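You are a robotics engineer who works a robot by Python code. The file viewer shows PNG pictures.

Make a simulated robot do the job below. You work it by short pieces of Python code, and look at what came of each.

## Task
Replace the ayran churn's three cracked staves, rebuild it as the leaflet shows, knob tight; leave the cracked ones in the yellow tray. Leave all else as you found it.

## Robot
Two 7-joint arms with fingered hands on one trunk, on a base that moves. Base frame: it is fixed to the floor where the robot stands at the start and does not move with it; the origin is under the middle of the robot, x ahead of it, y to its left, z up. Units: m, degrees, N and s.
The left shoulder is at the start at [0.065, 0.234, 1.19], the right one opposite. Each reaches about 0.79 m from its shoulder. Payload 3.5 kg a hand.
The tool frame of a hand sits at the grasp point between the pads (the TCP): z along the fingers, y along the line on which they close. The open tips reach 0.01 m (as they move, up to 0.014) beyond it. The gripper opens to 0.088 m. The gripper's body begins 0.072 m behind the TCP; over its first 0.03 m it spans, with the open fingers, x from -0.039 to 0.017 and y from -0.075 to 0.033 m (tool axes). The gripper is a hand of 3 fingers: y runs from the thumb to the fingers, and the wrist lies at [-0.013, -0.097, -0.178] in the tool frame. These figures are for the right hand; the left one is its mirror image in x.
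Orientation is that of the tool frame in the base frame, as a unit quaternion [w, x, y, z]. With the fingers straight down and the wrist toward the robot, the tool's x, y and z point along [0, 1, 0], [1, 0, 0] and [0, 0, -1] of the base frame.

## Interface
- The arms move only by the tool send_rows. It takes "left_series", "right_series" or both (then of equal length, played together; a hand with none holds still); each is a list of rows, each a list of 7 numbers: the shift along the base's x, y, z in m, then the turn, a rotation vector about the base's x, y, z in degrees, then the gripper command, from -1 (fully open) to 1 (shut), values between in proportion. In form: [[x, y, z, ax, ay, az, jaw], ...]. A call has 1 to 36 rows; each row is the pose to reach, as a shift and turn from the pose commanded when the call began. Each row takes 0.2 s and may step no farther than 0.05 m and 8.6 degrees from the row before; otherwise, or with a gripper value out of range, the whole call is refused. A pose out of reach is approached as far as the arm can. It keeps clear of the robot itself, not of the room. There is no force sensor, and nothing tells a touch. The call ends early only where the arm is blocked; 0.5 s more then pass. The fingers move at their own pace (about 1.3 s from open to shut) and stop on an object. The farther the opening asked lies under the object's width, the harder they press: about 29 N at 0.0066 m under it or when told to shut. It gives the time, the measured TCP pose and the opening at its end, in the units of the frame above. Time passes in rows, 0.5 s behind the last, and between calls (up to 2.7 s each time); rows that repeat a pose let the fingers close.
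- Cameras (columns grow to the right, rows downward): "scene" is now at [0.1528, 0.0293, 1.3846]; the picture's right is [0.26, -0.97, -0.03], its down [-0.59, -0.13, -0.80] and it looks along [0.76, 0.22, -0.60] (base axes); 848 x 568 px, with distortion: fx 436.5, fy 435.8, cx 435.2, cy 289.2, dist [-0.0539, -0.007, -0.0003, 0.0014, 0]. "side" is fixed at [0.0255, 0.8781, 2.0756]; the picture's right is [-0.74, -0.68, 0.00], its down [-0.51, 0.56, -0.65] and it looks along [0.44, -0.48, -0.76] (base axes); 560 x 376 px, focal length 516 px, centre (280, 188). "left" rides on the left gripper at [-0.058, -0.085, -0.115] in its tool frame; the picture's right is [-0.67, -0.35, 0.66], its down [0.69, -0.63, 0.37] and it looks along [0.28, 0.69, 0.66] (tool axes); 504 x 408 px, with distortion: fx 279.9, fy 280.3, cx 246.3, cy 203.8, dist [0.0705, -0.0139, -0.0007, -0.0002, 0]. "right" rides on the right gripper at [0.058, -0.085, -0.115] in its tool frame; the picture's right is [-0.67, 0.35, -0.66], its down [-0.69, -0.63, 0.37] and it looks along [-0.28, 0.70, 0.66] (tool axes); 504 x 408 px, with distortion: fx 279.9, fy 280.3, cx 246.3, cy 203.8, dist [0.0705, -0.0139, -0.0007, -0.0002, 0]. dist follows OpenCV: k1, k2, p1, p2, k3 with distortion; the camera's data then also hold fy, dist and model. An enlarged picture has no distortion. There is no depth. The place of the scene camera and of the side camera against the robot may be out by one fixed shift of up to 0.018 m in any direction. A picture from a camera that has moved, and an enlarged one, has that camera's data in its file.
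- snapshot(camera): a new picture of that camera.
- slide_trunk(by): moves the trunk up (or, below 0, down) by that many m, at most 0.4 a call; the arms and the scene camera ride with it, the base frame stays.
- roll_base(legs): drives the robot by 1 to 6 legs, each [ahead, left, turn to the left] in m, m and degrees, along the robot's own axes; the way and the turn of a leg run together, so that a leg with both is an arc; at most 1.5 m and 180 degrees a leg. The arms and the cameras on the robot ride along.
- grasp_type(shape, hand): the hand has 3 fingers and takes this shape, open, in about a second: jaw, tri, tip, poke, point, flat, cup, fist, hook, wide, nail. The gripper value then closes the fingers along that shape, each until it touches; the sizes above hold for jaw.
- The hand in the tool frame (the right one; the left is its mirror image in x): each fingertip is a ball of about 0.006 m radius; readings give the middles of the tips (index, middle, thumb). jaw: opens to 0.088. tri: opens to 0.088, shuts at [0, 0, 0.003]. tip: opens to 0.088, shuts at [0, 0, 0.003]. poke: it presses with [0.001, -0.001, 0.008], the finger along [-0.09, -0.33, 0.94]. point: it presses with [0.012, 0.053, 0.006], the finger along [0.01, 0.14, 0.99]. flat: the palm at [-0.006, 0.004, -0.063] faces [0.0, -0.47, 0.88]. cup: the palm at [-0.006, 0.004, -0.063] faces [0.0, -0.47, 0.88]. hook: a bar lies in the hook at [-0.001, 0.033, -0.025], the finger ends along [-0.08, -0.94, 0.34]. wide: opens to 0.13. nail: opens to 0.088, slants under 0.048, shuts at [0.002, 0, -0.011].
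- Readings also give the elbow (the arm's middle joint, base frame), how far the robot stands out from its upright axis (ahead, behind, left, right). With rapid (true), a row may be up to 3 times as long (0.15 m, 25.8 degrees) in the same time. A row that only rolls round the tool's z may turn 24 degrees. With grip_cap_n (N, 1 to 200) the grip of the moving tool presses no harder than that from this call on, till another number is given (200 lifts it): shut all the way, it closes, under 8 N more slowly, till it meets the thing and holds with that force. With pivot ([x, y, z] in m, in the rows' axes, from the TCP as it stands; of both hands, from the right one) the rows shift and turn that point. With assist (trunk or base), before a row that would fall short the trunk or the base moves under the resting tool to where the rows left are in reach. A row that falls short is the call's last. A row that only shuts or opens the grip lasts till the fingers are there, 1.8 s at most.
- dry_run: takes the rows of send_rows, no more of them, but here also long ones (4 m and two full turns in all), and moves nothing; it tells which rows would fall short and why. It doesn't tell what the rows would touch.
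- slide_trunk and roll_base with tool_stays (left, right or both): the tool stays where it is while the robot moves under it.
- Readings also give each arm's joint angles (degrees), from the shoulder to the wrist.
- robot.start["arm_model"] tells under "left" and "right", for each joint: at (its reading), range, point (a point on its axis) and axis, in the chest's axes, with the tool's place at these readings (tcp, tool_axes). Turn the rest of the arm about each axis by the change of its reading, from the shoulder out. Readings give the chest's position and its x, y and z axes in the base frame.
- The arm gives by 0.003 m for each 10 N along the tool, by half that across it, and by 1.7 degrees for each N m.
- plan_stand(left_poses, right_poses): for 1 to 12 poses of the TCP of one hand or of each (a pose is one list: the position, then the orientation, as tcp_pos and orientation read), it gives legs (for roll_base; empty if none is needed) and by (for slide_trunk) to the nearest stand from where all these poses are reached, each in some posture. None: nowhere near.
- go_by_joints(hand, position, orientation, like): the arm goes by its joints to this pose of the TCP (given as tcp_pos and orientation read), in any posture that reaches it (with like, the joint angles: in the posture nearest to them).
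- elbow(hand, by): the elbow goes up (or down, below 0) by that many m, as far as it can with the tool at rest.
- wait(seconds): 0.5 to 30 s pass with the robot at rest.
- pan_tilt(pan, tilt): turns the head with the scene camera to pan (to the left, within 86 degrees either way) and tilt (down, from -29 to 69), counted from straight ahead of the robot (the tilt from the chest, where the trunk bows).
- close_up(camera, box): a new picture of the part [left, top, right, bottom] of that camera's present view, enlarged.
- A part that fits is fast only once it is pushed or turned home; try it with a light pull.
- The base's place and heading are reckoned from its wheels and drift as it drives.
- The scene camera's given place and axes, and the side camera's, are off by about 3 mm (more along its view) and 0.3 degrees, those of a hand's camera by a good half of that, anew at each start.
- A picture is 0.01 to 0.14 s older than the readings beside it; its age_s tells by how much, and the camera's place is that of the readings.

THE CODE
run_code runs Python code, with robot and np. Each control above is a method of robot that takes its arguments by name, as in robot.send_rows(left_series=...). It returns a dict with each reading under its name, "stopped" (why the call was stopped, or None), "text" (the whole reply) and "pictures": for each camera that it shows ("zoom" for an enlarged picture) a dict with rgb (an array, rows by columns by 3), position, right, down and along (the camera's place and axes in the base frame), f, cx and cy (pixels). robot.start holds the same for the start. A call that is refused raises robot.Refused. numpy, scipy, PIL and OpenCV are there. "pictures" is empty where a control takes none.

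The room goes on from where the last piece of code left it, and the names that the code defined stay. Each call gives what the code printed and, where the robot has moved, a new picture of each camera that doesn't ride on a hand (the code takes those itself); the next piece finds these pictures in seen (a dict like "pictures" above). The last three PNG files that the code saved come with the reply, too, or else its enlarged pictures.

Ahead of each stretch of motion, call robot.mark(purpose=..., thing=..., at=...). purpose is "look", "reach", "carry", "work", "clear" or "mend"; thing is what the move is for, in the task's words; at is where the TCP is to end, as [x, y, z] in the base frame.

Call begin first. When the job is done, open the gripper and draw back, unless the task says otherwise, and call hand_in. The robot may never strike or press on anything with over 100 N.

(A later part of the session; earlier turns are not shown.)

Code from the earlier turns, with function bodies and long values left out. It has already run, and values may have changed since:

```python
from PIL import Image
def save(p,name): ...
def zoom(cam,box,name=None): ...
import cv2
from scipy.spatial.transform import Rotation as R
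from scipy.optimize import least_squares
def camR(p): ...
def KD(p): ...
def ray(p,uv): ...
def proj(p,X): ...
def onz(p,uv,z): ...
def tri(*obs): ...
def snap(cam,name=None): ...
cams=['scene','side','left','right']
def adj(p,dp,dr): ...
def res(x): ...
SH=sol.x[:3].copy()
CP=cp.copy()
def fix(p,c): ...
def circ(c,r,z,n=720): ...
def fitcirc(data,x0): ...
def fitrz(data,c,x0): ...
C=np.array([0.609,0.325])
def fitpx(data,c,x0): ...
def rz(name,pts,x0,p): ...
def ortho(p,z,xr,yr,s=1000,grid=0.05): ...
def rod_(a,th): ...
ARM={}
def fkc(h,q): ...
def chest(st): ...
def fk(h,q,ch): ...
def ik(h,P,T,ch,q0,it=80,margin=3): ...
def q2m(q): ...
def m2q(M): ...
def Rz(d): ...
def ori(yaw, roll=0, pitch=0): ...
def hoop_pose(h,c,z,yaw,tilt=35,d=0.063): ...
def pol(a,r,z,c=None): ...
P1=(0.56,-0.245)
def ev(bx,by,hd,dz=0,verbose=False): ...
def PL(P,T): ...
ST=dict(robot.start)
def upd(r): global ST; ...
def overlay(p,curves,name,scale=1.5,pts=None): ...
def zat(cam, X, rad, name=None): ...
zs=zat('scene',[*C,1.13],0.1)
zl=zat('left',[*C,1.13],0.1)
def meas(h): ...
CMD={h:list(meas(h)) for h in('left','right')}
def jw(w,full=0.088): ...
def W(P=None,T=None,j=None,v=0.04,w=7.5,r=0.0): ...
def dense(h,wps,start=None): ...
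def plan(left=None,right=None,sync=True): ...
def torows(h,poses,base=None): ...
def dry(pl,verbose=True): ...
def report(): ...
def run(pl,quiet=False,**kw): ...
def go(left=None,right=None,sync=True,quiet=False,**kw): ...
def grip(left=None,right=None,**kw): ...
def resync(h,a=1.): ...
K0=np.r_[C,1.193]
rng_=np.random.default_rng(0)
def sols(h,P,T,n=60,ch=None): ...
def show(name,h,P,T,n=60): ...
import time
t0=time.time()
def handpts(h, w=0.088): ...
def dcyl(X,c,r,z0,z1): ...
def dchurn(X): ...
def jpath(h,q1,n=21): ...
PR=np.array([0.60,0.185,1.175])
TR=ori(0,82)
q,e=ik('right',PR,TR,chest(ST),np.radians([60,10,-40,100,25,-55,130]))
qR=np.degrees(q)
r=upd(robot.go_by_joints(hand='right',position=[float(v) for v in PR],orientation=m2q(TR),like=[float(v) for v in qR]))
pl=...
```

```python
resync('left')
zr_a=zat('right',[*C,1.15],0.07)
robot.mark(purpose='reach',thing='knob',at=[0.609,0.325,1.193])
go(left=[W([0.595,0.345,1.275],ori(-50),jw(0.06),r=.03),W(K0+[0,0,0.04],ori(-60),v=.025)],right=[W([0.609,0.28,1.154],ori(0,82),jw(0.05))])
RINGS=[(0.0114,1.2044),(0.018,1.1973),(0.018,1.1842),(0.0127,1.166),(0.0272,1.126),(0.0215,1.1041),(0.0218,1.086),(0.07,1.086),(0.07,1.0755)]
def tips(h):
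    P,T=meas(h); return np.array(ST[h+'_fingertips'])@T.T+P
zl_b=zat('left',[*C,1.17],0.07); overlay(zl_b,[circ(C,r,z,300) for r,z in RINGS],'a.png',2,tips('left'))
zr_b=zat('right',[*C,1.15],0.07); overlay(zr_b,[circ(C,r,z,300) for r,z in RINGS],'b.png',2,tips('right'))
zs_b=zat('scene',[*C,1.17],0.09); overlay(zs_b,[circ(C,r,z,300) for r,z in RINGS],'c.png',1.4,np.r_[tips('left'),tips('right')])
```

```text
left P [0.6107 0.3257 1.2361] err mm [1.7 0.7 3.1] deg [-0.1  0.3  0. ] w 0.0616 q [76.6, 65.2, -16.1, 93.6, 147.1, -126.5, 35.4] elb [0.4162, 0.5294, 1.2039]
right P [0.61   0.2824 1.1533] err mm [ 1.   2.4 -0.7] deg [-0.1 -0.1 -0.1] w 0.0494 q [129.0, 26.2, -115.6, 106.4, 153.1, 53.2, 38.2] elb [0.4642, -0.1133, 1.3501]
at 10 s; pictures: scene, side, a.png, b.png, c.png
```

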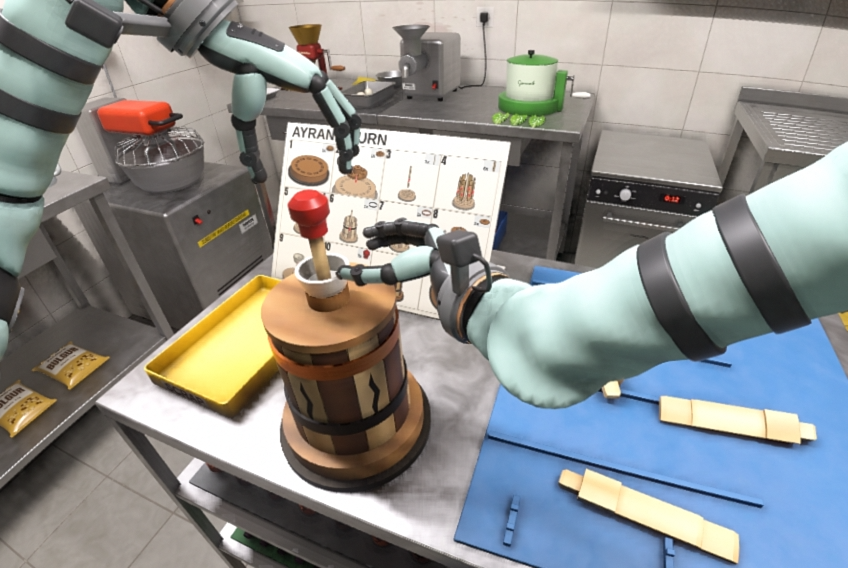

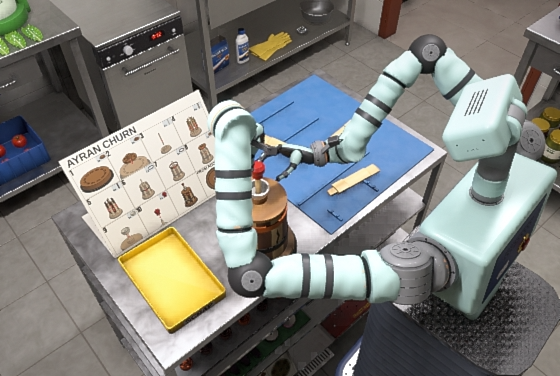

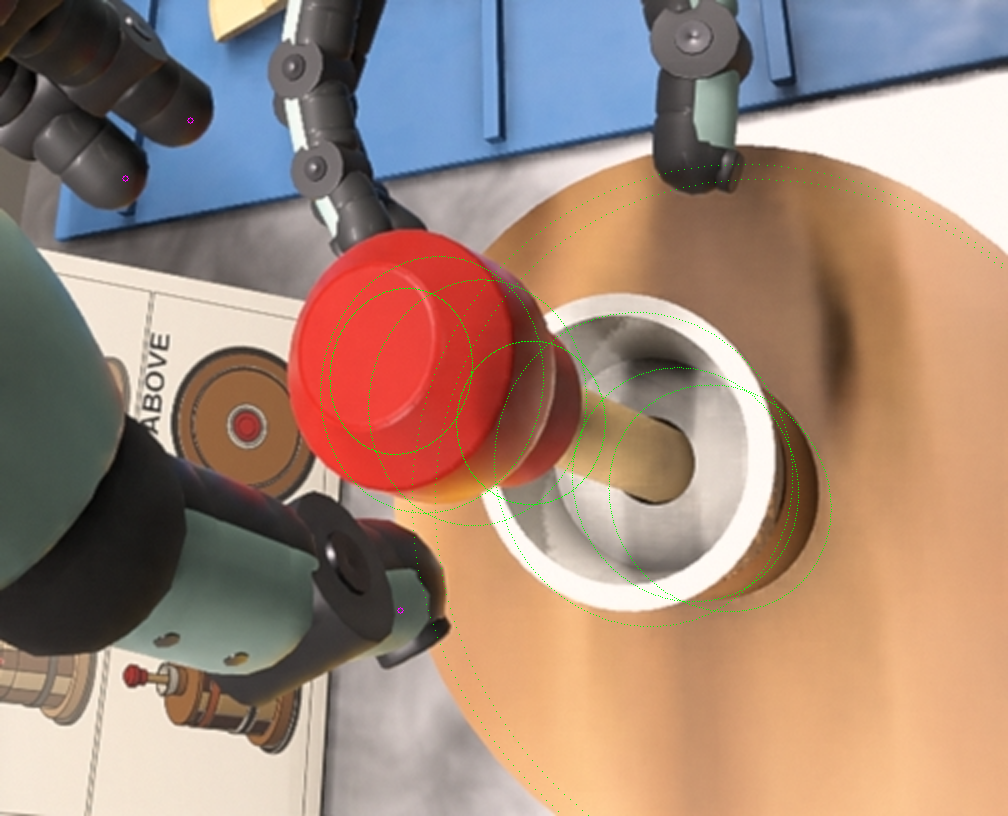

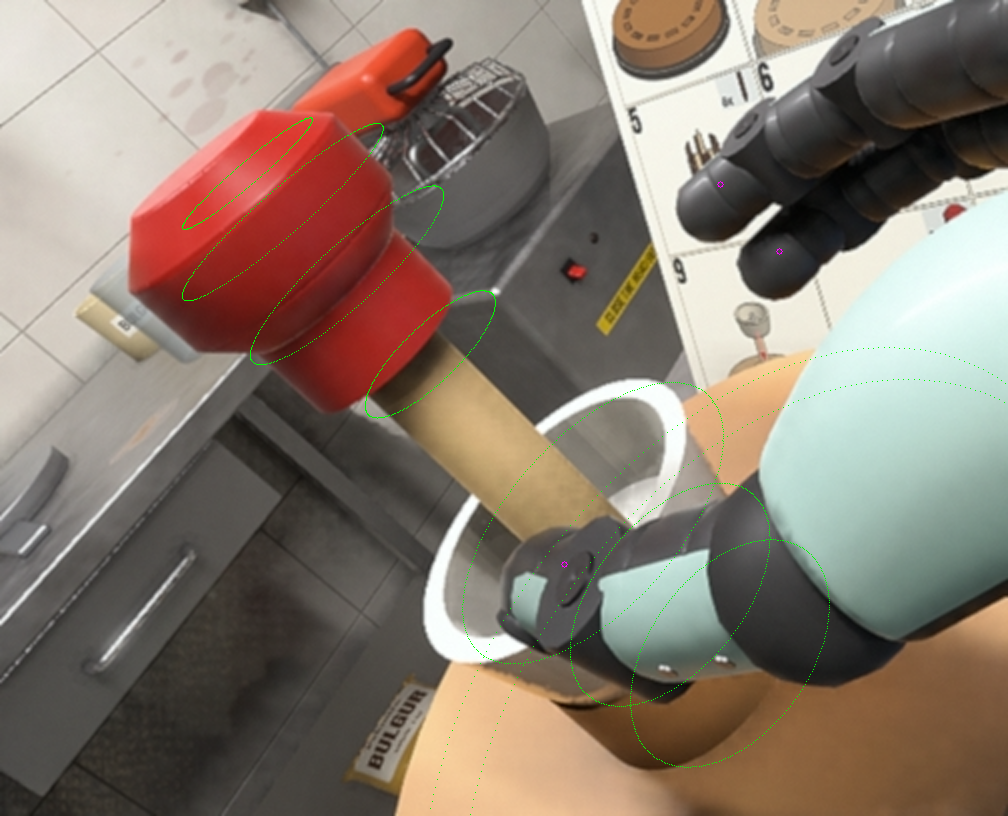

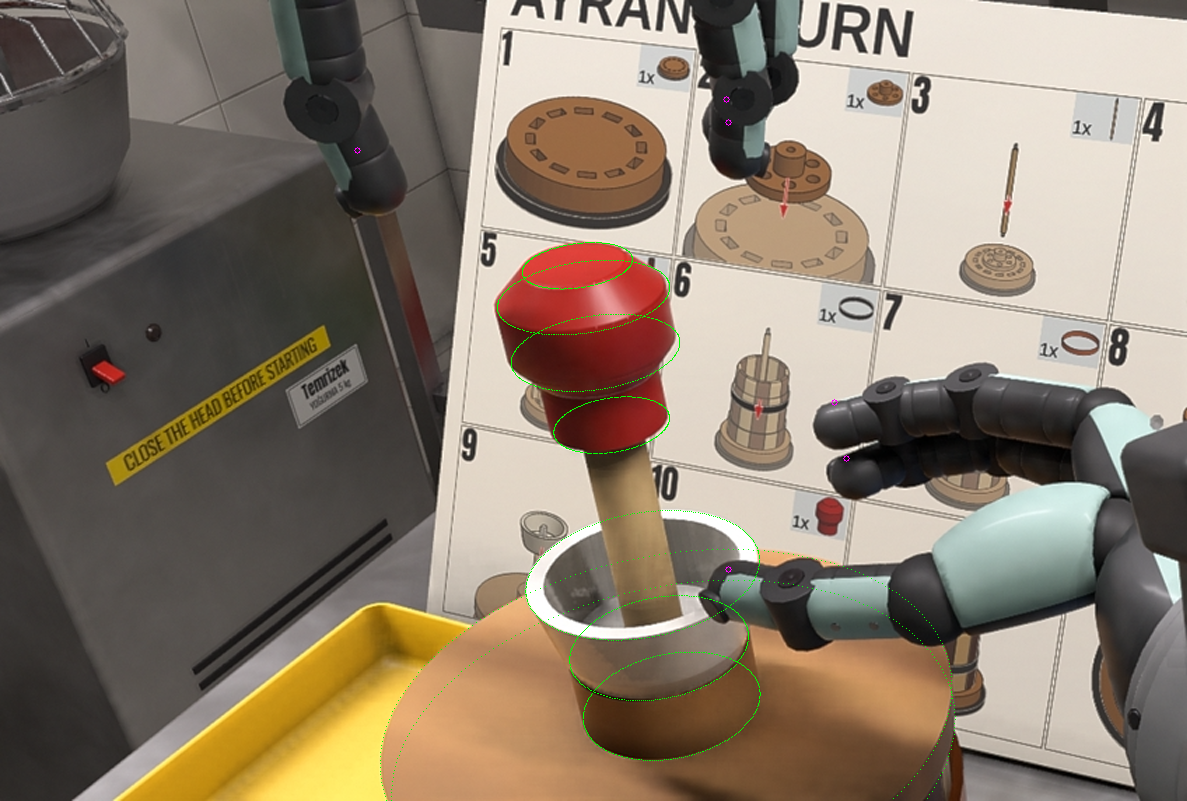

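```python
r=robot.snapshot(camera='left'); print(r.keys()); print(r['text'])
def campose(h,p):
    # tool pose from the hand camera's data
    sx=-1 if h=='left' else 1
    return p
for h in('left','right'):
    p=snap(h); P,T=meas(h); print(h,(p['position']-P)@T, camR(p)@T); print(ST[h+'_fingertips'])
p=snap('scene'); print({k:v for k,v in p.items() if k!='rgb'}); print(ST['chest position'],ST['chest axes'],ST['robot x, y, heading'])
```

```text
dict_keys(['stopped', 'text', 'taken', 'pictures'])
taken
left [-0.0585 -0.0836 -0.1157] [[-0.6694 -0.3477  0.6565]
 [ 0.6858 -0.6289  0.3663]
 [ 0.2855  0.6954  0.6594]]
[[-0.0043, 0.0353, 0.0041], [0.0092, 0.0361, 0.0039], [0.0006, -0.0373, 0.0031]]
right [ 0.0582 -0.0853 -0.1161] [[-0.6705  0.3494 -0.6545]
 [-0.6855 -0.6292  0.3664]
 [-0.2838  0.6943  0.6614]]
[[0.0059, 0.0316, 0.0023], [-0.0088, 0.0309, 0.0029], [0.0, -0.0311, 0.0026]]
{'position': array([0.2945, 0.1103, 1.3841]), 'right': array([ 0.2574, -0.9659, -0.0286]), 'down': array([-0.5915, -0.1341, -0.7951]), 'along': array([ 0.7641,  0.2215, -0.6058]), 'f': 436.5, 'cx': 435.2, 'cy': 289.2, 'fy': 435.8, 'dist': array([-0.0539, -0.007 , -0.0003,  0.0014,  0.    ]), 'model': 'radial', 'age_s': 0.043}
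[0.1461, 0.0824, 1.174] [[0.9933, -0.001, -0.1152], [0.0009, 1.0, -0.0014], [0.1152, 0.0013, 0.9933]] [0.142, 0.0816, 0.1]
at 10 s; pictures: none, as the robot has not moved
```

```python
def unfix(p,c):
    j=cams.index(c)
    if j>=2: return p
    Rm=R.from_rotvec(CP[j,3:]).as_matrix().T; q=dict(p); q['position']=p['position']-CP[j,:3]-SH
    for k in('right','down','along'): q[k]=Rm@p[k]
    return q
def adjc(p,e):
    # error given in the camera's own axes
    M=camR(p); q=dict(p); q['position']=np.array(p['position'])+M.T@e[:3]; M2=R.from_rotvec(e[3:]).as_matrix().T@M
    q['right'],q['down'],q['along']=M2; return q
def pj(p,X):
    Xc=(np.atleast_2d(X)-p['position'])@np.array([p['right'],p['down'],p['along']]).T
    return Xc[:,:2]/Xc[:,2:]*p['f']+[p['cx'],p['cy']]
def ringres(p,c,r,z,pts):
    uv=pj(p,circ(c,r,z,181)); a=uv[:-1]; d=uv[1:]-a; L=(d*d).sum(1)
    q=np.array(pts)[:,None,:]-a; t=np.clip((q*d).sum(2)/L,0,1); e=q-t[...,None]*d; k=(e*e).sum(2).argmin(1); i=np.arange(len(pts))
    return (q[i,k,0]*d[k,1]-q[i,k,1]*d[k,0])/np.sqrt(L[k])
sc=lambda pts,s:(np.array(pts,float)+.5)/s-.5
IM=[('left',zl_b,{'cup':sc([(483,495),(500,545),(560,595),(635,611),(720,583),(768,505),(745,360),(690,312),(625,293),(560,312)],2),
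      'lid':sc([(490,250),(580,187),(660,157),(760,145),(880,165),(1000,235),(440,645),(490,745),(545,810)],2),
      'boss':sc([(819,480),(805,535),(770,580),(800,420)],2)}),
    ('right',zr_b,{'cup':sc([(424,615),(435,650),(460,662),(440,550),(470,495),(545,422),(590,392),(640,378),(675,393),(688,430),(675,480)],2),
      'neck':sc([(335,412),(360,400),(400,372),(437,332),(452,298)],2),'boss':sc([(650,768),(700,757),(740,725)],2),
      'lid':sc([(400,790),(420,715),(450,665),(700,395),(750,370),(810,351)],2)}),
    ('left',zl,{'cup':sc([(393,440),(420,498),(500,528),(600,510),(670,450),(693,380),(665,320),(580,290),(410,380)],2),
      'lid':sc([(263,530),(300,420),(560,227),(680,208),(830,240),(950,330),(1002,470),(330,690),(450,775),(600,792),(750,765),(900,680)],2),
      'boss':sc([(520,568),(580,577),(660,545),(701,475)],2)}),
    ('scene',unfix(zs_b,'scene'),{'cup':sc([(527,588),(550,628),(610,641),(690,627),(745,590),(757,550),(735,520),(685,510),(570,538)],1.4),
      'neck':sc([(560,443),(595,453),(640,442),(668,418)],1.4),'boss':sc([(585,725),(610,752),(655,760),(720,743),(760,700)],1.4),
      'lid':sc([(381,760),(400,700),(450,640),(520,597),(790,551),(850,562),(950,690)],1.4)}),
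    ('scene',unfix(zs,'scene'),{'cup':sc([(538,468),(565,505),(625,517),(700,503),(760,466),(773,428),(745,395),(695,386),(580,413)],1.5),
      'neck':sc([(570,316),(610,325),(655,315),(680,290)],1.5),'boss':sc([(597,603),(625,631),(670,638),(735,620),(774,575)],1.5),
      'lid':sc([(390,640),(420,555),(520,482),(800,427),(900,460),(968,560),(900,700),(760,770),(640,782),(500,760),(410,700)],1.5)})]
TP=[(3,tips('left')[2],sc([(377,187)],1.4)[0]),(3,tips('right')[0],sc([(838,426)],1.4)[0]),(3,tips('right')[1],sc([(854,476)],1.4)[0]),(3,tips('right')[2],sc([(727,590)],1.4)[0]),(3,tips('left')[1],sc([(737,150)],1.4)[0])]
RN={'cup':(0.0272,1.126),'lid':(0.07,1.086),'boss':(0.0218,1.086),'neck':(0.0127,1.166)}; rk=list(RN); ck=['scene','left','right']
def bres(x,usetips=True,pr=False):
    c=x[:2]; rz_=x[2:10].reshape(4,2); ce=x[10:28].reshape(3,6); ie=x[28:].reshape(-1,6); o=[]; Q=[]
    for i,(cam,p,d) in enumerate(IM):
        q=adjc(p,ce[ck.index(cam)]+ie[i]); Q.append(q)
        for n,pts in d.items():
            e=ringres(q,c,*rz_[rk.index(n)],pts); o+=list(e/1.2)
            if pr: print(i,cam,n,np.round(e,1))
        s=0.3 if cam=='scene' else 1
        o+=list(ie[i,:3]/0.0007/s)+list(ie[i,3:]/np.radians(0.1)/s)
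    for i,X,uv in TP:
        e=pj(Q[i],X)[0]-uv
        if pr: print('tip',e)
        if usetips: o+=list(e/5)
    o+=list(ce[0,:3]/0.012)+list(ce[0,3:]/np.radians(.25))
    for j in(1,2): o+=list(ce[j,:3]/0.001)+list(ce[j,3:]/np.radians(.12))
    return np.array(o)
x0=np.r_[C,np.array([RN[k] for k in rk]).ravel(),np.zeros(18+6*len(IM))]; x0[10:13]=camR(zs_b)@SH
for ut in (False,True):
    s=least_squares(bres,x0,args=(ut,),loss='soft_l1',x_scale=0.001); x=s.x
    print('cost',s.cost,'C',x[:2],x[2:10].reshape(4,2).tolist()); ce=x[10:28].reshape(3,6); print(ce[:,:3]*1000,np.degrees(ce[:,3:]),camR(zs_b).T@ce[0,:3]); print(np.sqrt(np.diag(np.linalg.inv(s.jac.T@s.jac)))[:10])
_=bres(x,True,True)
```

```text
cost 62.67762967219062 C [0.6063 0.3237] [[0.026898351496368298, 1.1339426297120652], [0.06944721037635303, 1.0941093022567845], [0.02148060398724629, 1.094275816707879], [0.012389719396475433, 1.1738033456894312]]
[[-7.9369  6.102   8.92  ]
 [ 0.8646 -0.048   0.2858]
 [ 0.3231 -1.8551 -0.5662]] [[-0.1294  0.0738 -0.1292]
 [ 0.013  -0.0847 -0.0147]
 [ 0.044   0.0343 -0.0628]] [ 0.0012  0.0088 -0.0101]
[0.0013 0.001  0.0002 0.0018 0.0005 0.002  0.0003 0.002  0.0003 0.0016]
cost 67.31699583729127 C [0.6063 0.3241] [[0.02693027764493916, 1.1344574870919166], [0.06952737621364687, 1.094573845556364], [0.021502729550735112, 1.0947037983414458], [0.01239319430761187, 1.1743726528077427]]
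[[-7.9333  5.4809  7.8337]
 [ 0.5135  0.0076 -0.0827]
 [ 0.0387 -2.2435 -0.7039]] [[-0.1348  0.0624 -0.1906]
 [ 0.0094 -0.0962 -0.0181]
 [ 0.0411  0.024  -0.0608]] [ 0.0007  0.0086 -0.0089]
[0.0011 0.0009 0.0002 0.0012 0.0004 0.0014 0.0002 0.0014 0.0003 0.001 ]
0 left cup [-0.4 -3.3 -1.   0.6 -0.4  1.7  0.7  0.7 -0.4  1.7]
0 left lid [ 0.5  2.3  1.7 -0.5 -3.9 -4.4  5.2  0.9 -2. ]
0 left boss [-0.2  2.8  1.5 -2. ]
1 right cup [ 0.1 -0.3  0.5  0.3 -0.6  1.   0.  -0.5  0.2 -0.2  1. ]
1 right neck [-0.5  0.3 -0.6 -1.  -0.2]
1 right boss [ 0.6 -0.5  0.2]
1 right lid [-0.7 -3.2  0.   0.6  0.3  0.1]
2 left cup [-0.6 -1.1  0.6  0.2  0.8 -0.7 -1.7 -0.4  0.8]
2 left lid [-0.9  1.9  0.7 -0.9  1.5  2.7 -0.2  2.5 -1.6  0.6 -0.5 -2.3]
2 left boss [-0.3  0.8  1.7 -0.6]
3 scene cup [ 0.7 -1.5 -0.8 -0.6  0.4  0.3 -2.5 -0.1  1.9]
3 scene neck [ 0.2 -0.5  1.  -0.7]
3 scene boss [-0.3 -0.6 -0.4 -0.  -0.6]
3 scene lid [-0.2 -0.1 -1.4 -0.  -0.7 -3.4  1.7]
4 scene cup [ 0.4 -0.6 -0.1  0.8  0.2 -0.3 -1.3  0.7  1. ]
4 scene neck [-0.2  1.1  1.3  0.5]
4 scene boss [-0.2 -0.3 -0.1  0.4 -0. ]
4 scene lid [-0.3 -2.6  1.9  0.   0.6  0.9 -6.6 -5.8  0.4  3.4  1.4]
tip [-6.7823 -2.3962]
tip [ 1.5042 -0.6068]
tip [-1.5418  2.8839]
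tip [5.9289 3.4013]
tip [ -3.9272 -15.0914]
at 10 s; pictures: none, as the robot has not moved
```

```python
CE={k:ce[i].copy() for i,k in enumerate(ck)}
def fix(p,c):
    if c=='side': return adj(p,CP[1,:3]+SH+[-0.0027,-0.001,0.0083],CP[1,3:])
    return adjc(p,CE[c])
C=np.array([0.6063,0.324]); DZ=0.0083
RINGS=[(r,z+DZ) for r,z in RINGS]
resync('left',0.7)
def at_(pt,T,off): return np.array(pt,float)-T@np.array(off,float)
KZ=1.199   # height of the fingertips on the knob's band
def knobpose(y,dz=0): 
    T=ori(y); return at_(np.r_[C,KZ+dz],T,[0.0015,0,0.0035]),T
TR=ori(0,82); PRod=at_(np.r_[C,1.1555],TR,[-0.001,0,0.001])
pl=plan(left=[W(*knobpose(-60),jw(0.052),v=.012)],right=[W(PRod,TR,jw(0.04),v=.015)]); dry(pl)
run(pl)
zl_b=zat('left',[*C,1.19],0.06); overlay(zl_b,[circ(C,r,z,300) for r,z in RINGS],'a.png',1.5,tips('left'))
zr_b=zat('right',[*C,1.17],0.06); overlay(zr_b,[circ(C,r,z,300) for r,z in RINGS],'b.png',1.5,tips('right'))
zs_b=zat('scene',[*C,1.18],0.07); overlay(zs_b,[circ(C,r,z,300) for r,z in RINGS],'c.png',1.2,np.r_[tips('left'),tips('right')])
```

```text
dry 3 rows: every row is in reach
left fingertips at the last pose, as now bent (base frame): [[0.617, 0.289, 1.198], [0.63, 0.296, 1.199], [0.585, 0.354, 1.199]]
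right fingertips at the last pose, as now bent (base frame): [[0.637, 0.327, 1.161], [0.637, 0.325, 1.147], [0.575, 0.326, 1.156]]
left P [0.6044 0.3229 1.2033] err mm [-0.6 -0.4  0.8] deg [-0.1 -0.3  0. ] w 0.0513 q [70.1, 65.2, -13.2, 99.5, 143.2, -122.7, 34.0] elb [0.411, 0.54, 1.1794]
right P [0.6068 0.3236 1.1569] err mm [0.5 0.5 0.3] deg [-0.1 -0.1 -0.1] w 0.0386 q [131.3, 19.0, -114.3, 99.5, 158.8, 51.6, 38.5] elb [0.4553, -0.0774, 1.3476]
at 12 s; pictures: scene, side, a.png, b.png, c.png
```

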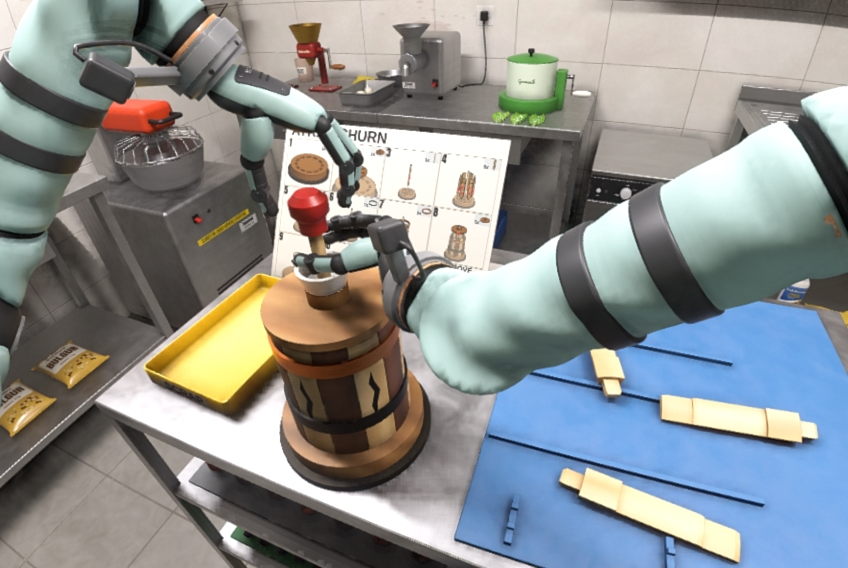

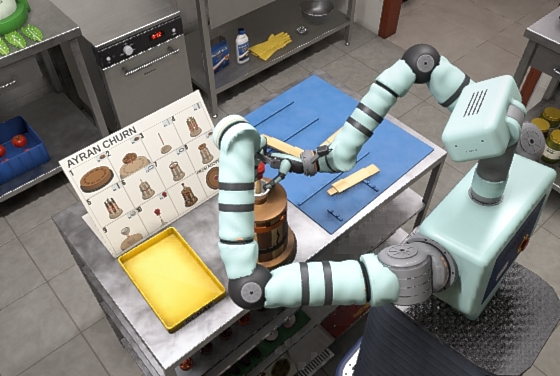

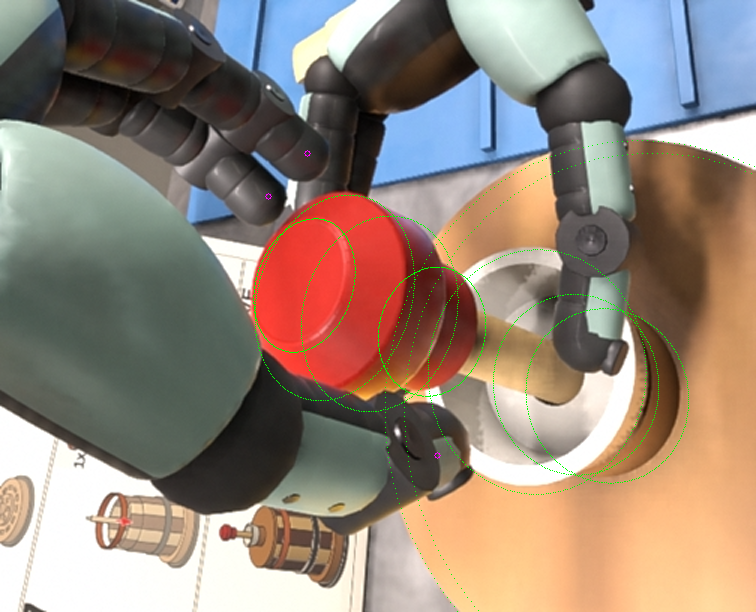

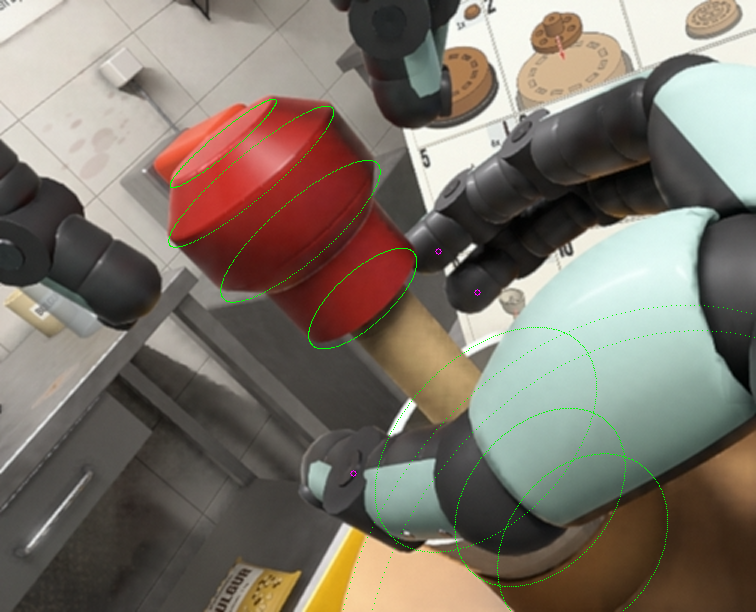

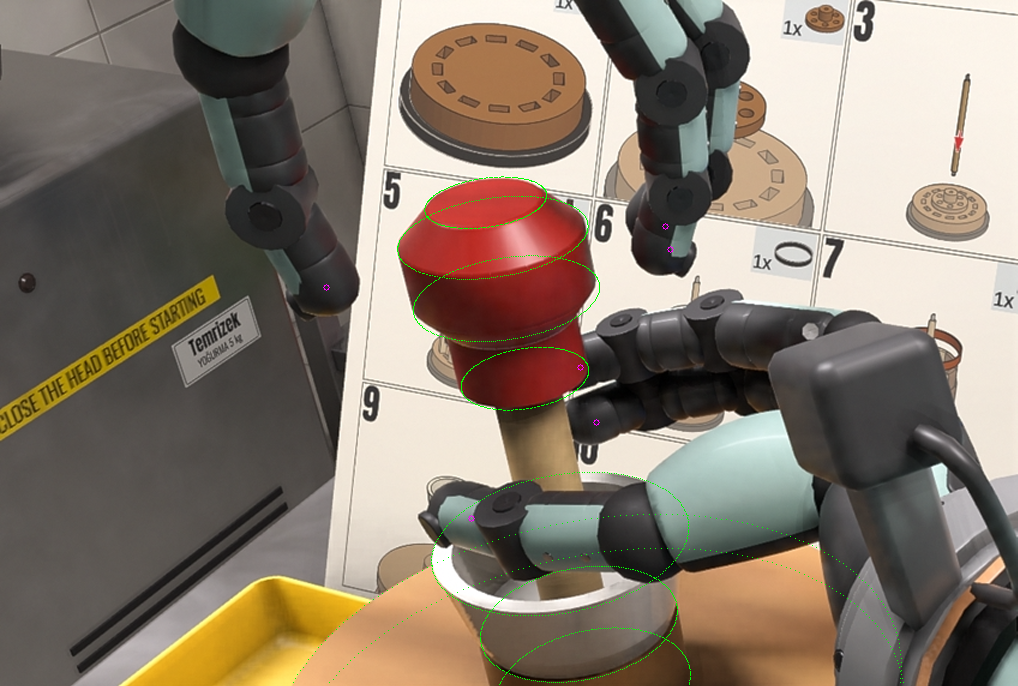

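```python
zs_k0=zs_b
robot.mark(purpose='work',thing='knob (unscrew)',at=[0.606,0.324,1.203])
grip(left=1,right=1); print(ST['left_fingertips'],ST['right_fingertips'])
def turnplan(y0,y1,dz0,dz1,step=12,j=1):
    n=int(np.ceil(abs(y1-y0)/step)); return {'left':[knobpose(y0+(y1-y0)*(i+1)/n,dz0+(dz1-dz0)*(i+1)/n)+(j,) for i in range(n)]}
zs_k1=zat('scene',[*C,1.18],0.07); overlay(zs_k1,[circ(C,r,z,300) for r,z in RINGS],'a.png',1.2)
pl=turnplan(-60,80,0,0.0007,step=8.3); dry(pl)
```

```text
left P [0.6042 0.3224 1.2031] err mm [-0.8 -0.9  0.6] deg [-0.1 -0.3  0. ] w 0.0253 q [70.0, 65.1, -13.1, 99.6, 143.2, -122.6, 34.0] elb [0.411, 0.54, 1.1794]
right P [0.607  0.3239 1.157 ] err mm [0.7 0.8 0.4] deg [-0.1 -0.1 -0.1] w 0.0097 q [131.2, 19.0, -114.3, 99.4, 158.8, 51.5, 38.5] elb [0.4523, -0.0769, 1.3458]
[[-0.0018, 0.0198, 0.003], [0.0098, 0.0198, 0.0026], [-0.0006, -0.0206, 0.0017]] [[0.0048, 0.0108, 0.0032], [-0.0092, 0.0117, 0.0028], [-0.0008, -0.0104, 0.0015]]
dry 17 rows: every row is in reach
left fingertips at the last pose, as now bent (base frame): [[0.611, 0.342, 1.199], [0.6, 0.343, 1.199], [0.605, 0.302, 1.2]]
at 14 s; pictures: scene, side, a.png
```

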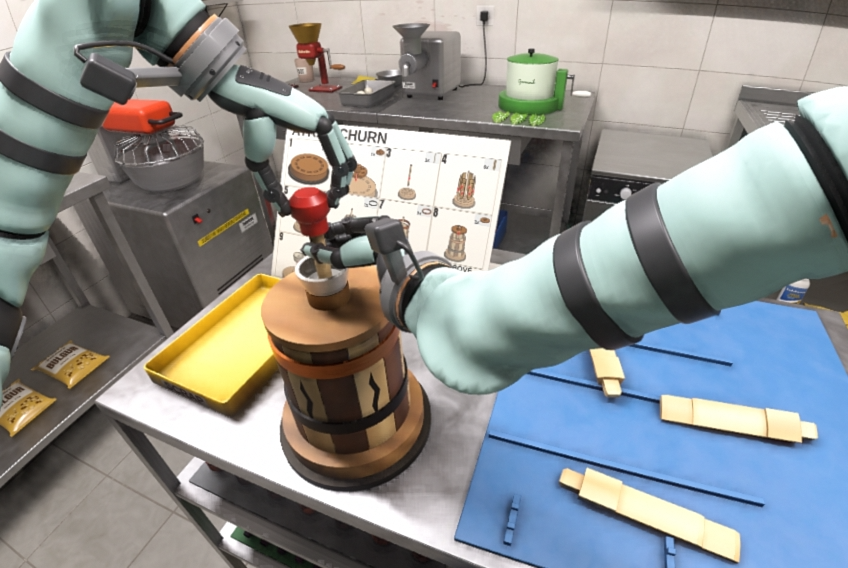

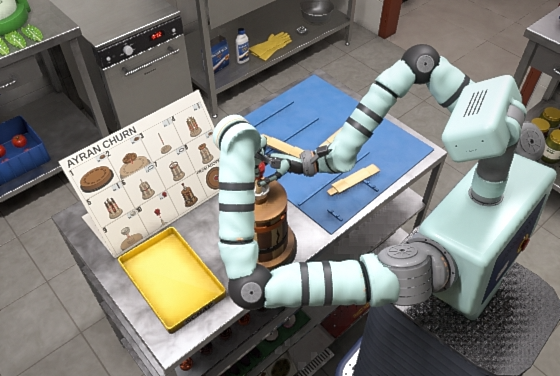

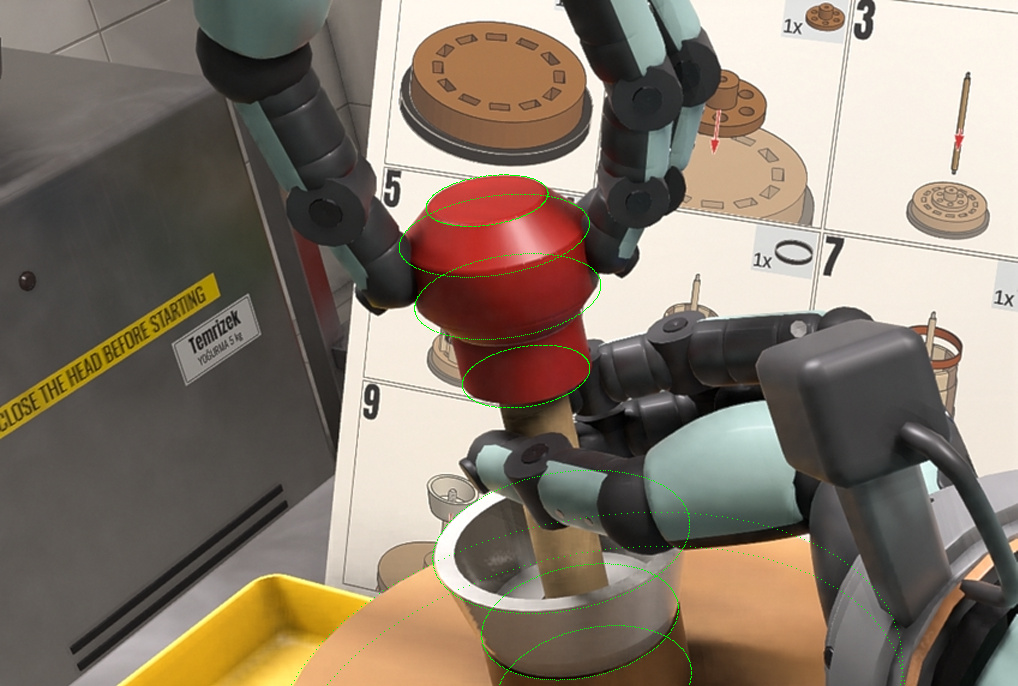

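```python
BOXR=[10,170,250,364]
kr=[zoom('right',BOXR)]
run(pl)
kr.append(zoom('right',BOXR))
def side_by_side(ps,name,s=1.0):
    im=np.concatenate([np.asarray(p['rgb']).astype('uint8') for p in ps],1)
    if s!=1: im=cv2.resize(im,None,fx=s,fy=s,interpolation=cv2.INTER_CUBIC)
    Image.fromarray(im).save(name)
side_by_side(kr,'a.png',1.3)
zs_k2=zat('scene',[*C,1.18],0.07); overlay(zs_k2,[circ(C,r,z,300) for r,z in RINGS],'b.png',1.2)
```

```text
left P [0.6077 0.3192 1.2029] err mm [-0.1 -4.5 -0.3] deg [-0.3  0.4  0. ] w 0.0231 q [146.6, 58.3, -121.6, 98.4, 153.3, -125.9, 172.5] elb [0.3686, 0.4219, 1.4237]
right P [0.6036 0.3279 1.1581] err mm [-2.7  4.8  1.5] deg [ 0.2 -0.3  0.1] w 0.0026 q [131.1, 18.1, -114.0, 98.8, 159.0, 51.7, 38.4] elb [0.4557, -0.0729, 1.3459]
at 17 s; pictures: scene, side, a.png, b.png
```

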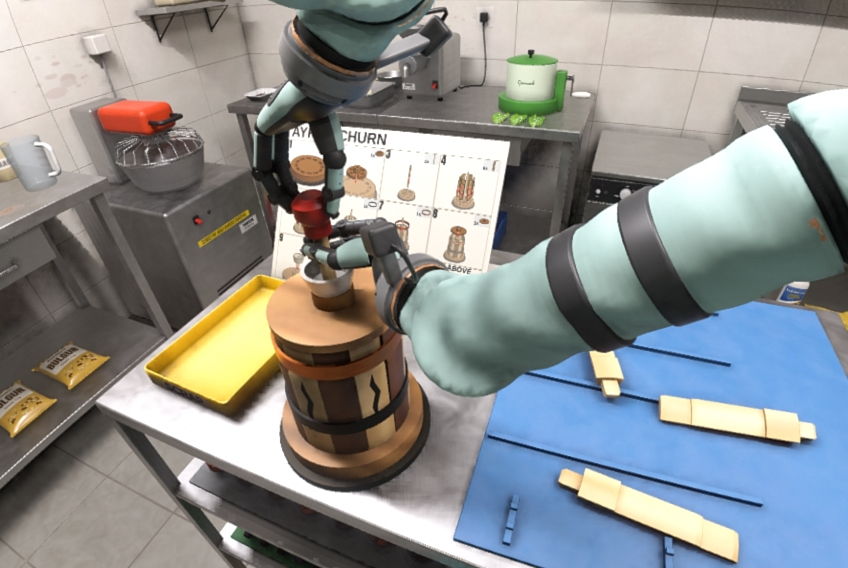

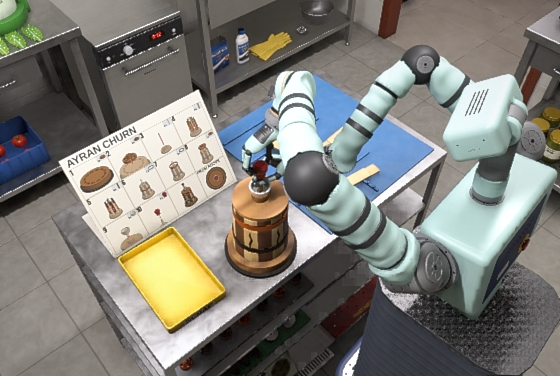

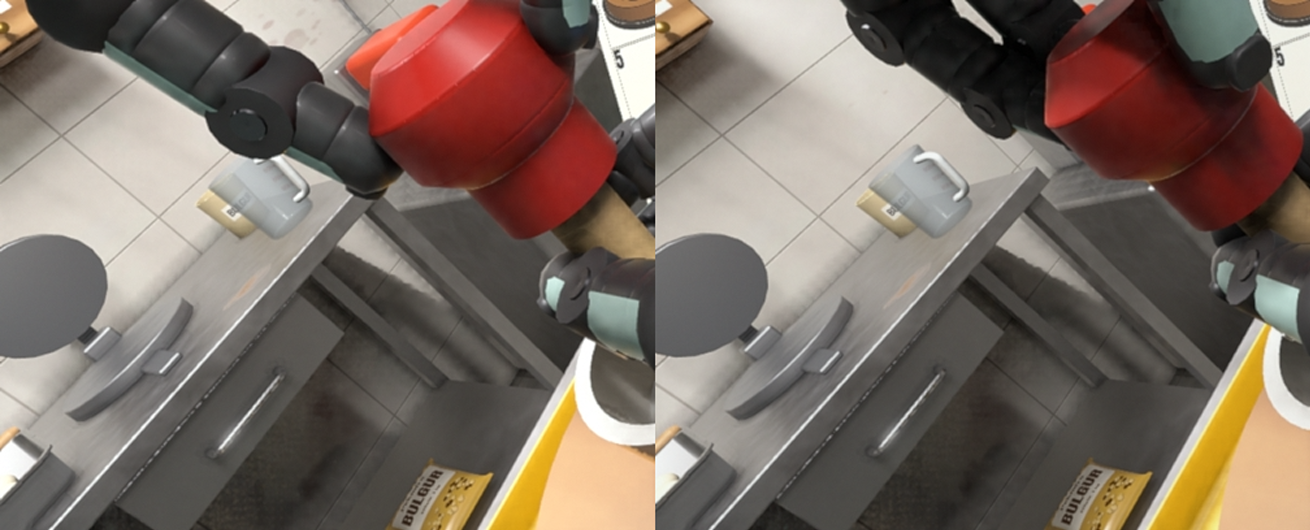

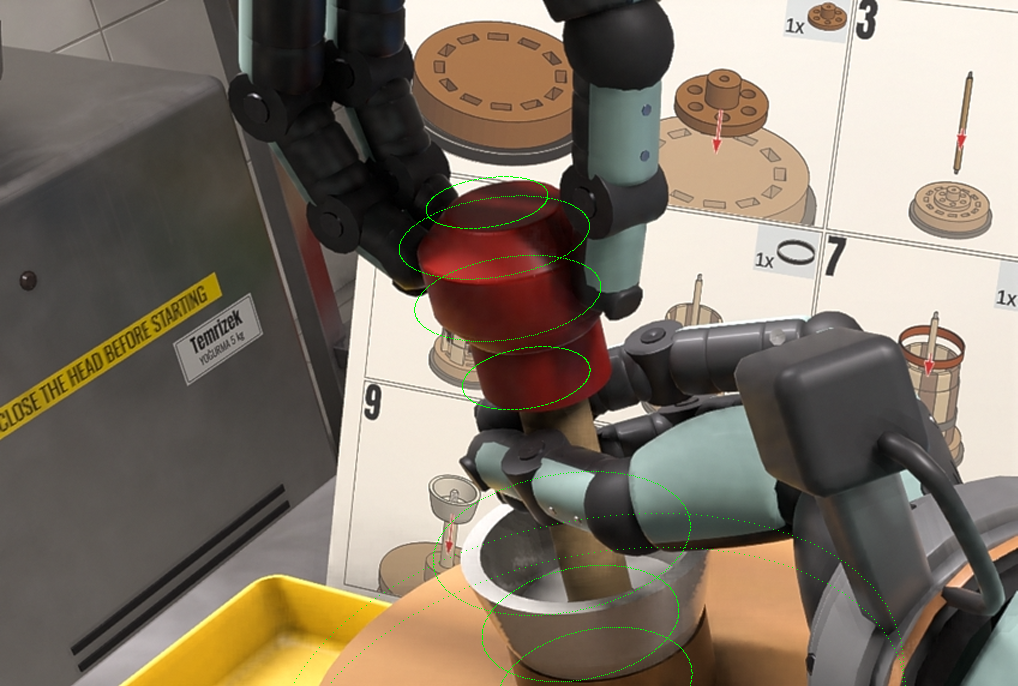

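```python
print(ST['left_fingertips'],ST['right_fingertips'])
zr=zat('right',[*C,1.165],0.05); overlay(zr,[circ(C,r,z,300) for r,z in RINGS],'a.png',2,tips('right'))
zl=zat('left',[*C,1.165],0.06); overlay(zl,[circ(C,r,z,300) for r,z in RINGS],'b.png',2,tips('right'))
zd=zat('side',[*C,1.13],0.11); overlay(zd,[circ(C,r,z,300) for r,z in RINGS],'c.png',1.6,tips('right'))
```

```text
[[-0.0004, 0.0161, 0.0015], [0.0102, 0.0169, 0.0028], [0.0037, -0.0236, 0.0019]] [[0.0047, 0.0034, 0.0016], [-0.0109, 0.0018, 0.0012], [-0.0002, -0.0036, 0.001]]
at 17 s; pictures: a.png, b.png, c.png
```

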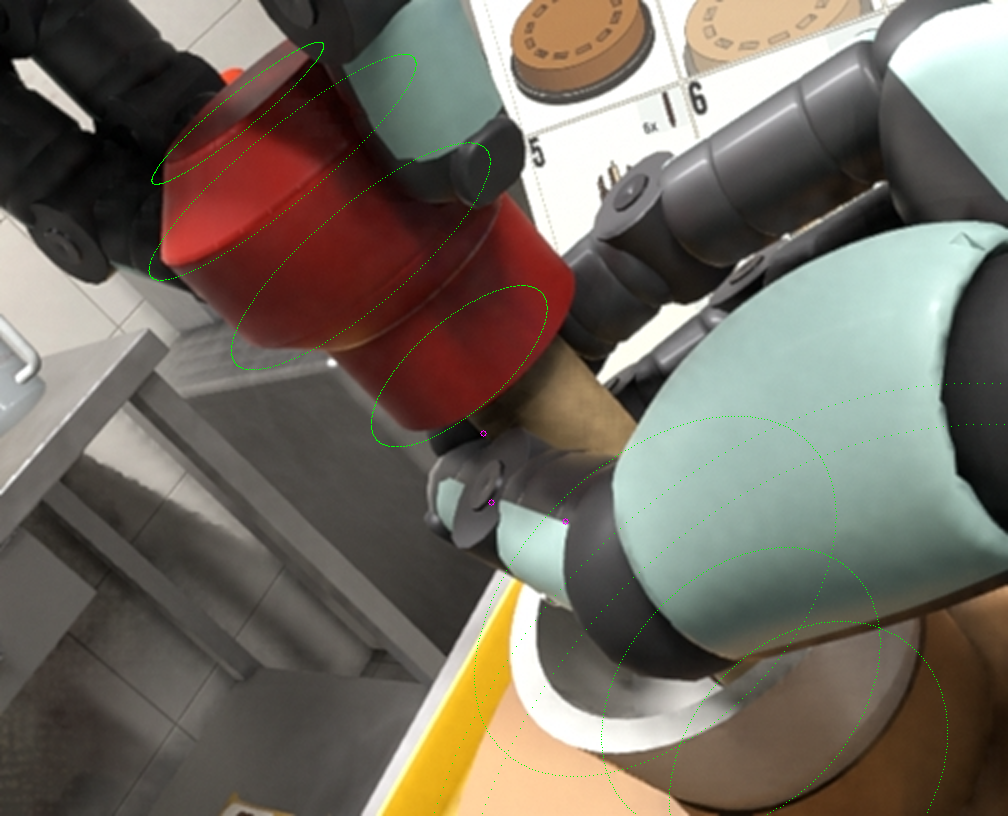

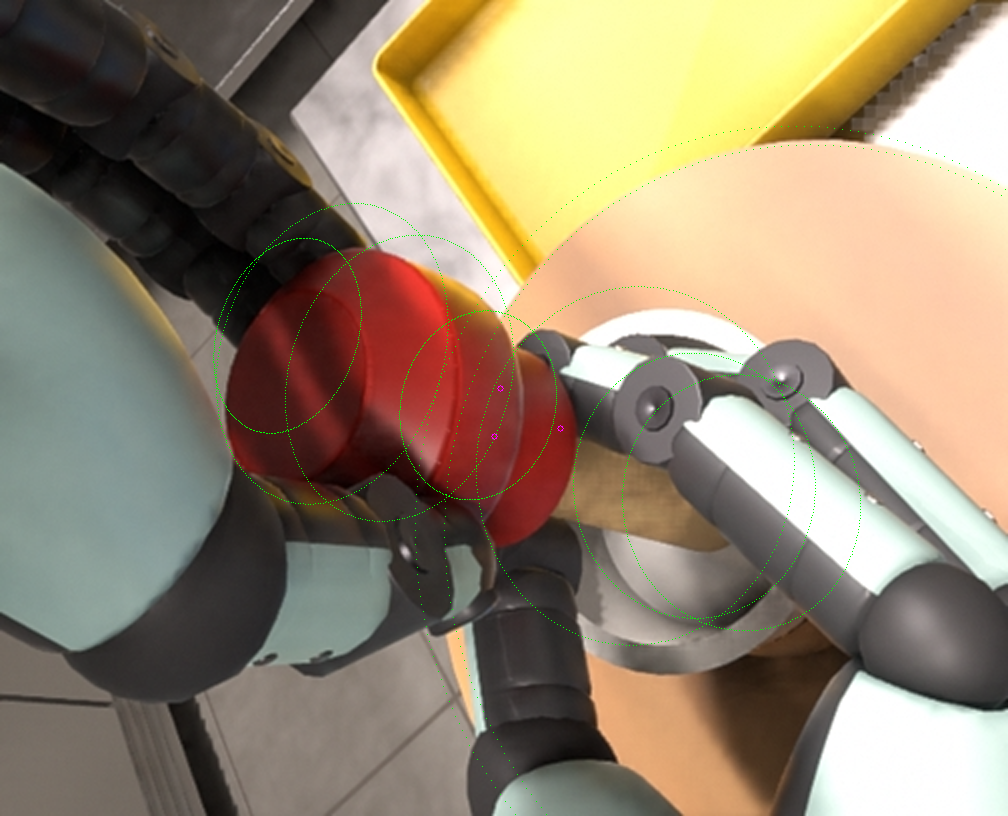

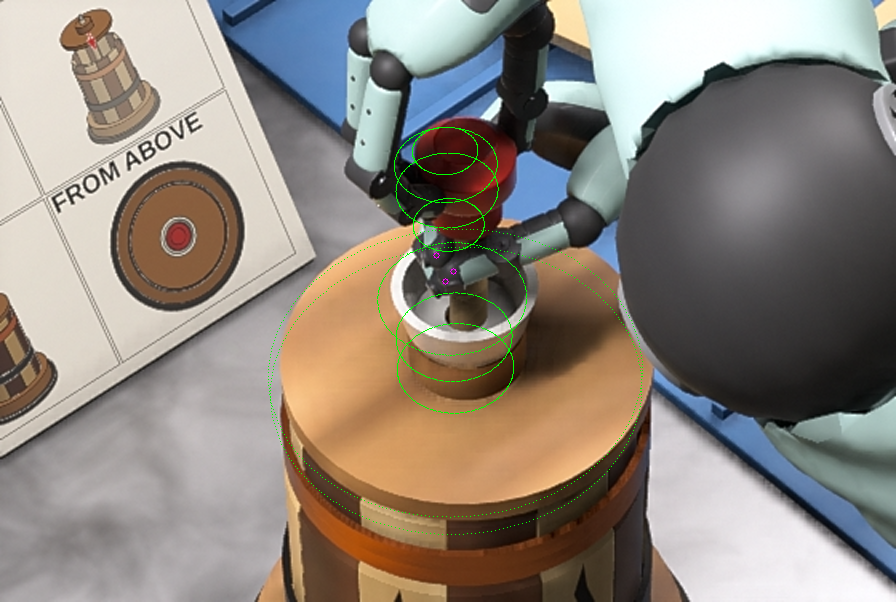

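```python
robot.mark(purpose='work',thing='knob (unscrew)',at=[0.606,0.324,1.203])
go(right=[W(CMD['right'][0]+[0,0.0105,-0.0005],v=.006)],quiet=True)
zs_k3=zat('scene',[*C,1.18],0.07)
grip(left=jw(0.052),quiet=True)
pl=turnplan(80,-60,0.001,0.002,step=8.3,j=jw(0.052)); run(pl)
zs_k4=zat('scene',[*C,1.18],0.07); overlay(zs_k4,[circ(C,r,z,300) for r,z in RINGS],'a.png',1.4)
zr=zat('right',[*C,1.175],0.05); overlay(zr,[circ(C,r,z,300) for r,z in RINGS],'b.png',2,tips('right'))
zl=zat('left',[*C,1.175],0.06); overlay(zl,[circ(C,r,z,300) for r,z in RINGS],'c.png',2,tips('right'))
```

```text
left P [0.6052 0.3216 1.2032] err mm [ 0.2 -1.7 -1.3] deg [-0.3 -0.2  0. ] w 0.0504 q [105.4, 88.2, -72.4, 101.4, 149.8, -82.5, 2.8] elb [0.3374, 0.5652, 1.2974]
right P [0.6062 0.3334 1.1554] err mm [-0.1 -0.2 -0.7] deg [ 0.1  0.  -0. ] w 0.0002 q [130.8, 17.2, -113.9, 97.5, 159.6, 51.3, 38.3] elb [0.4559, -0.071, 1.3457]
at 24 s; pictures: scene, side, a.png, b.png, c.png
```

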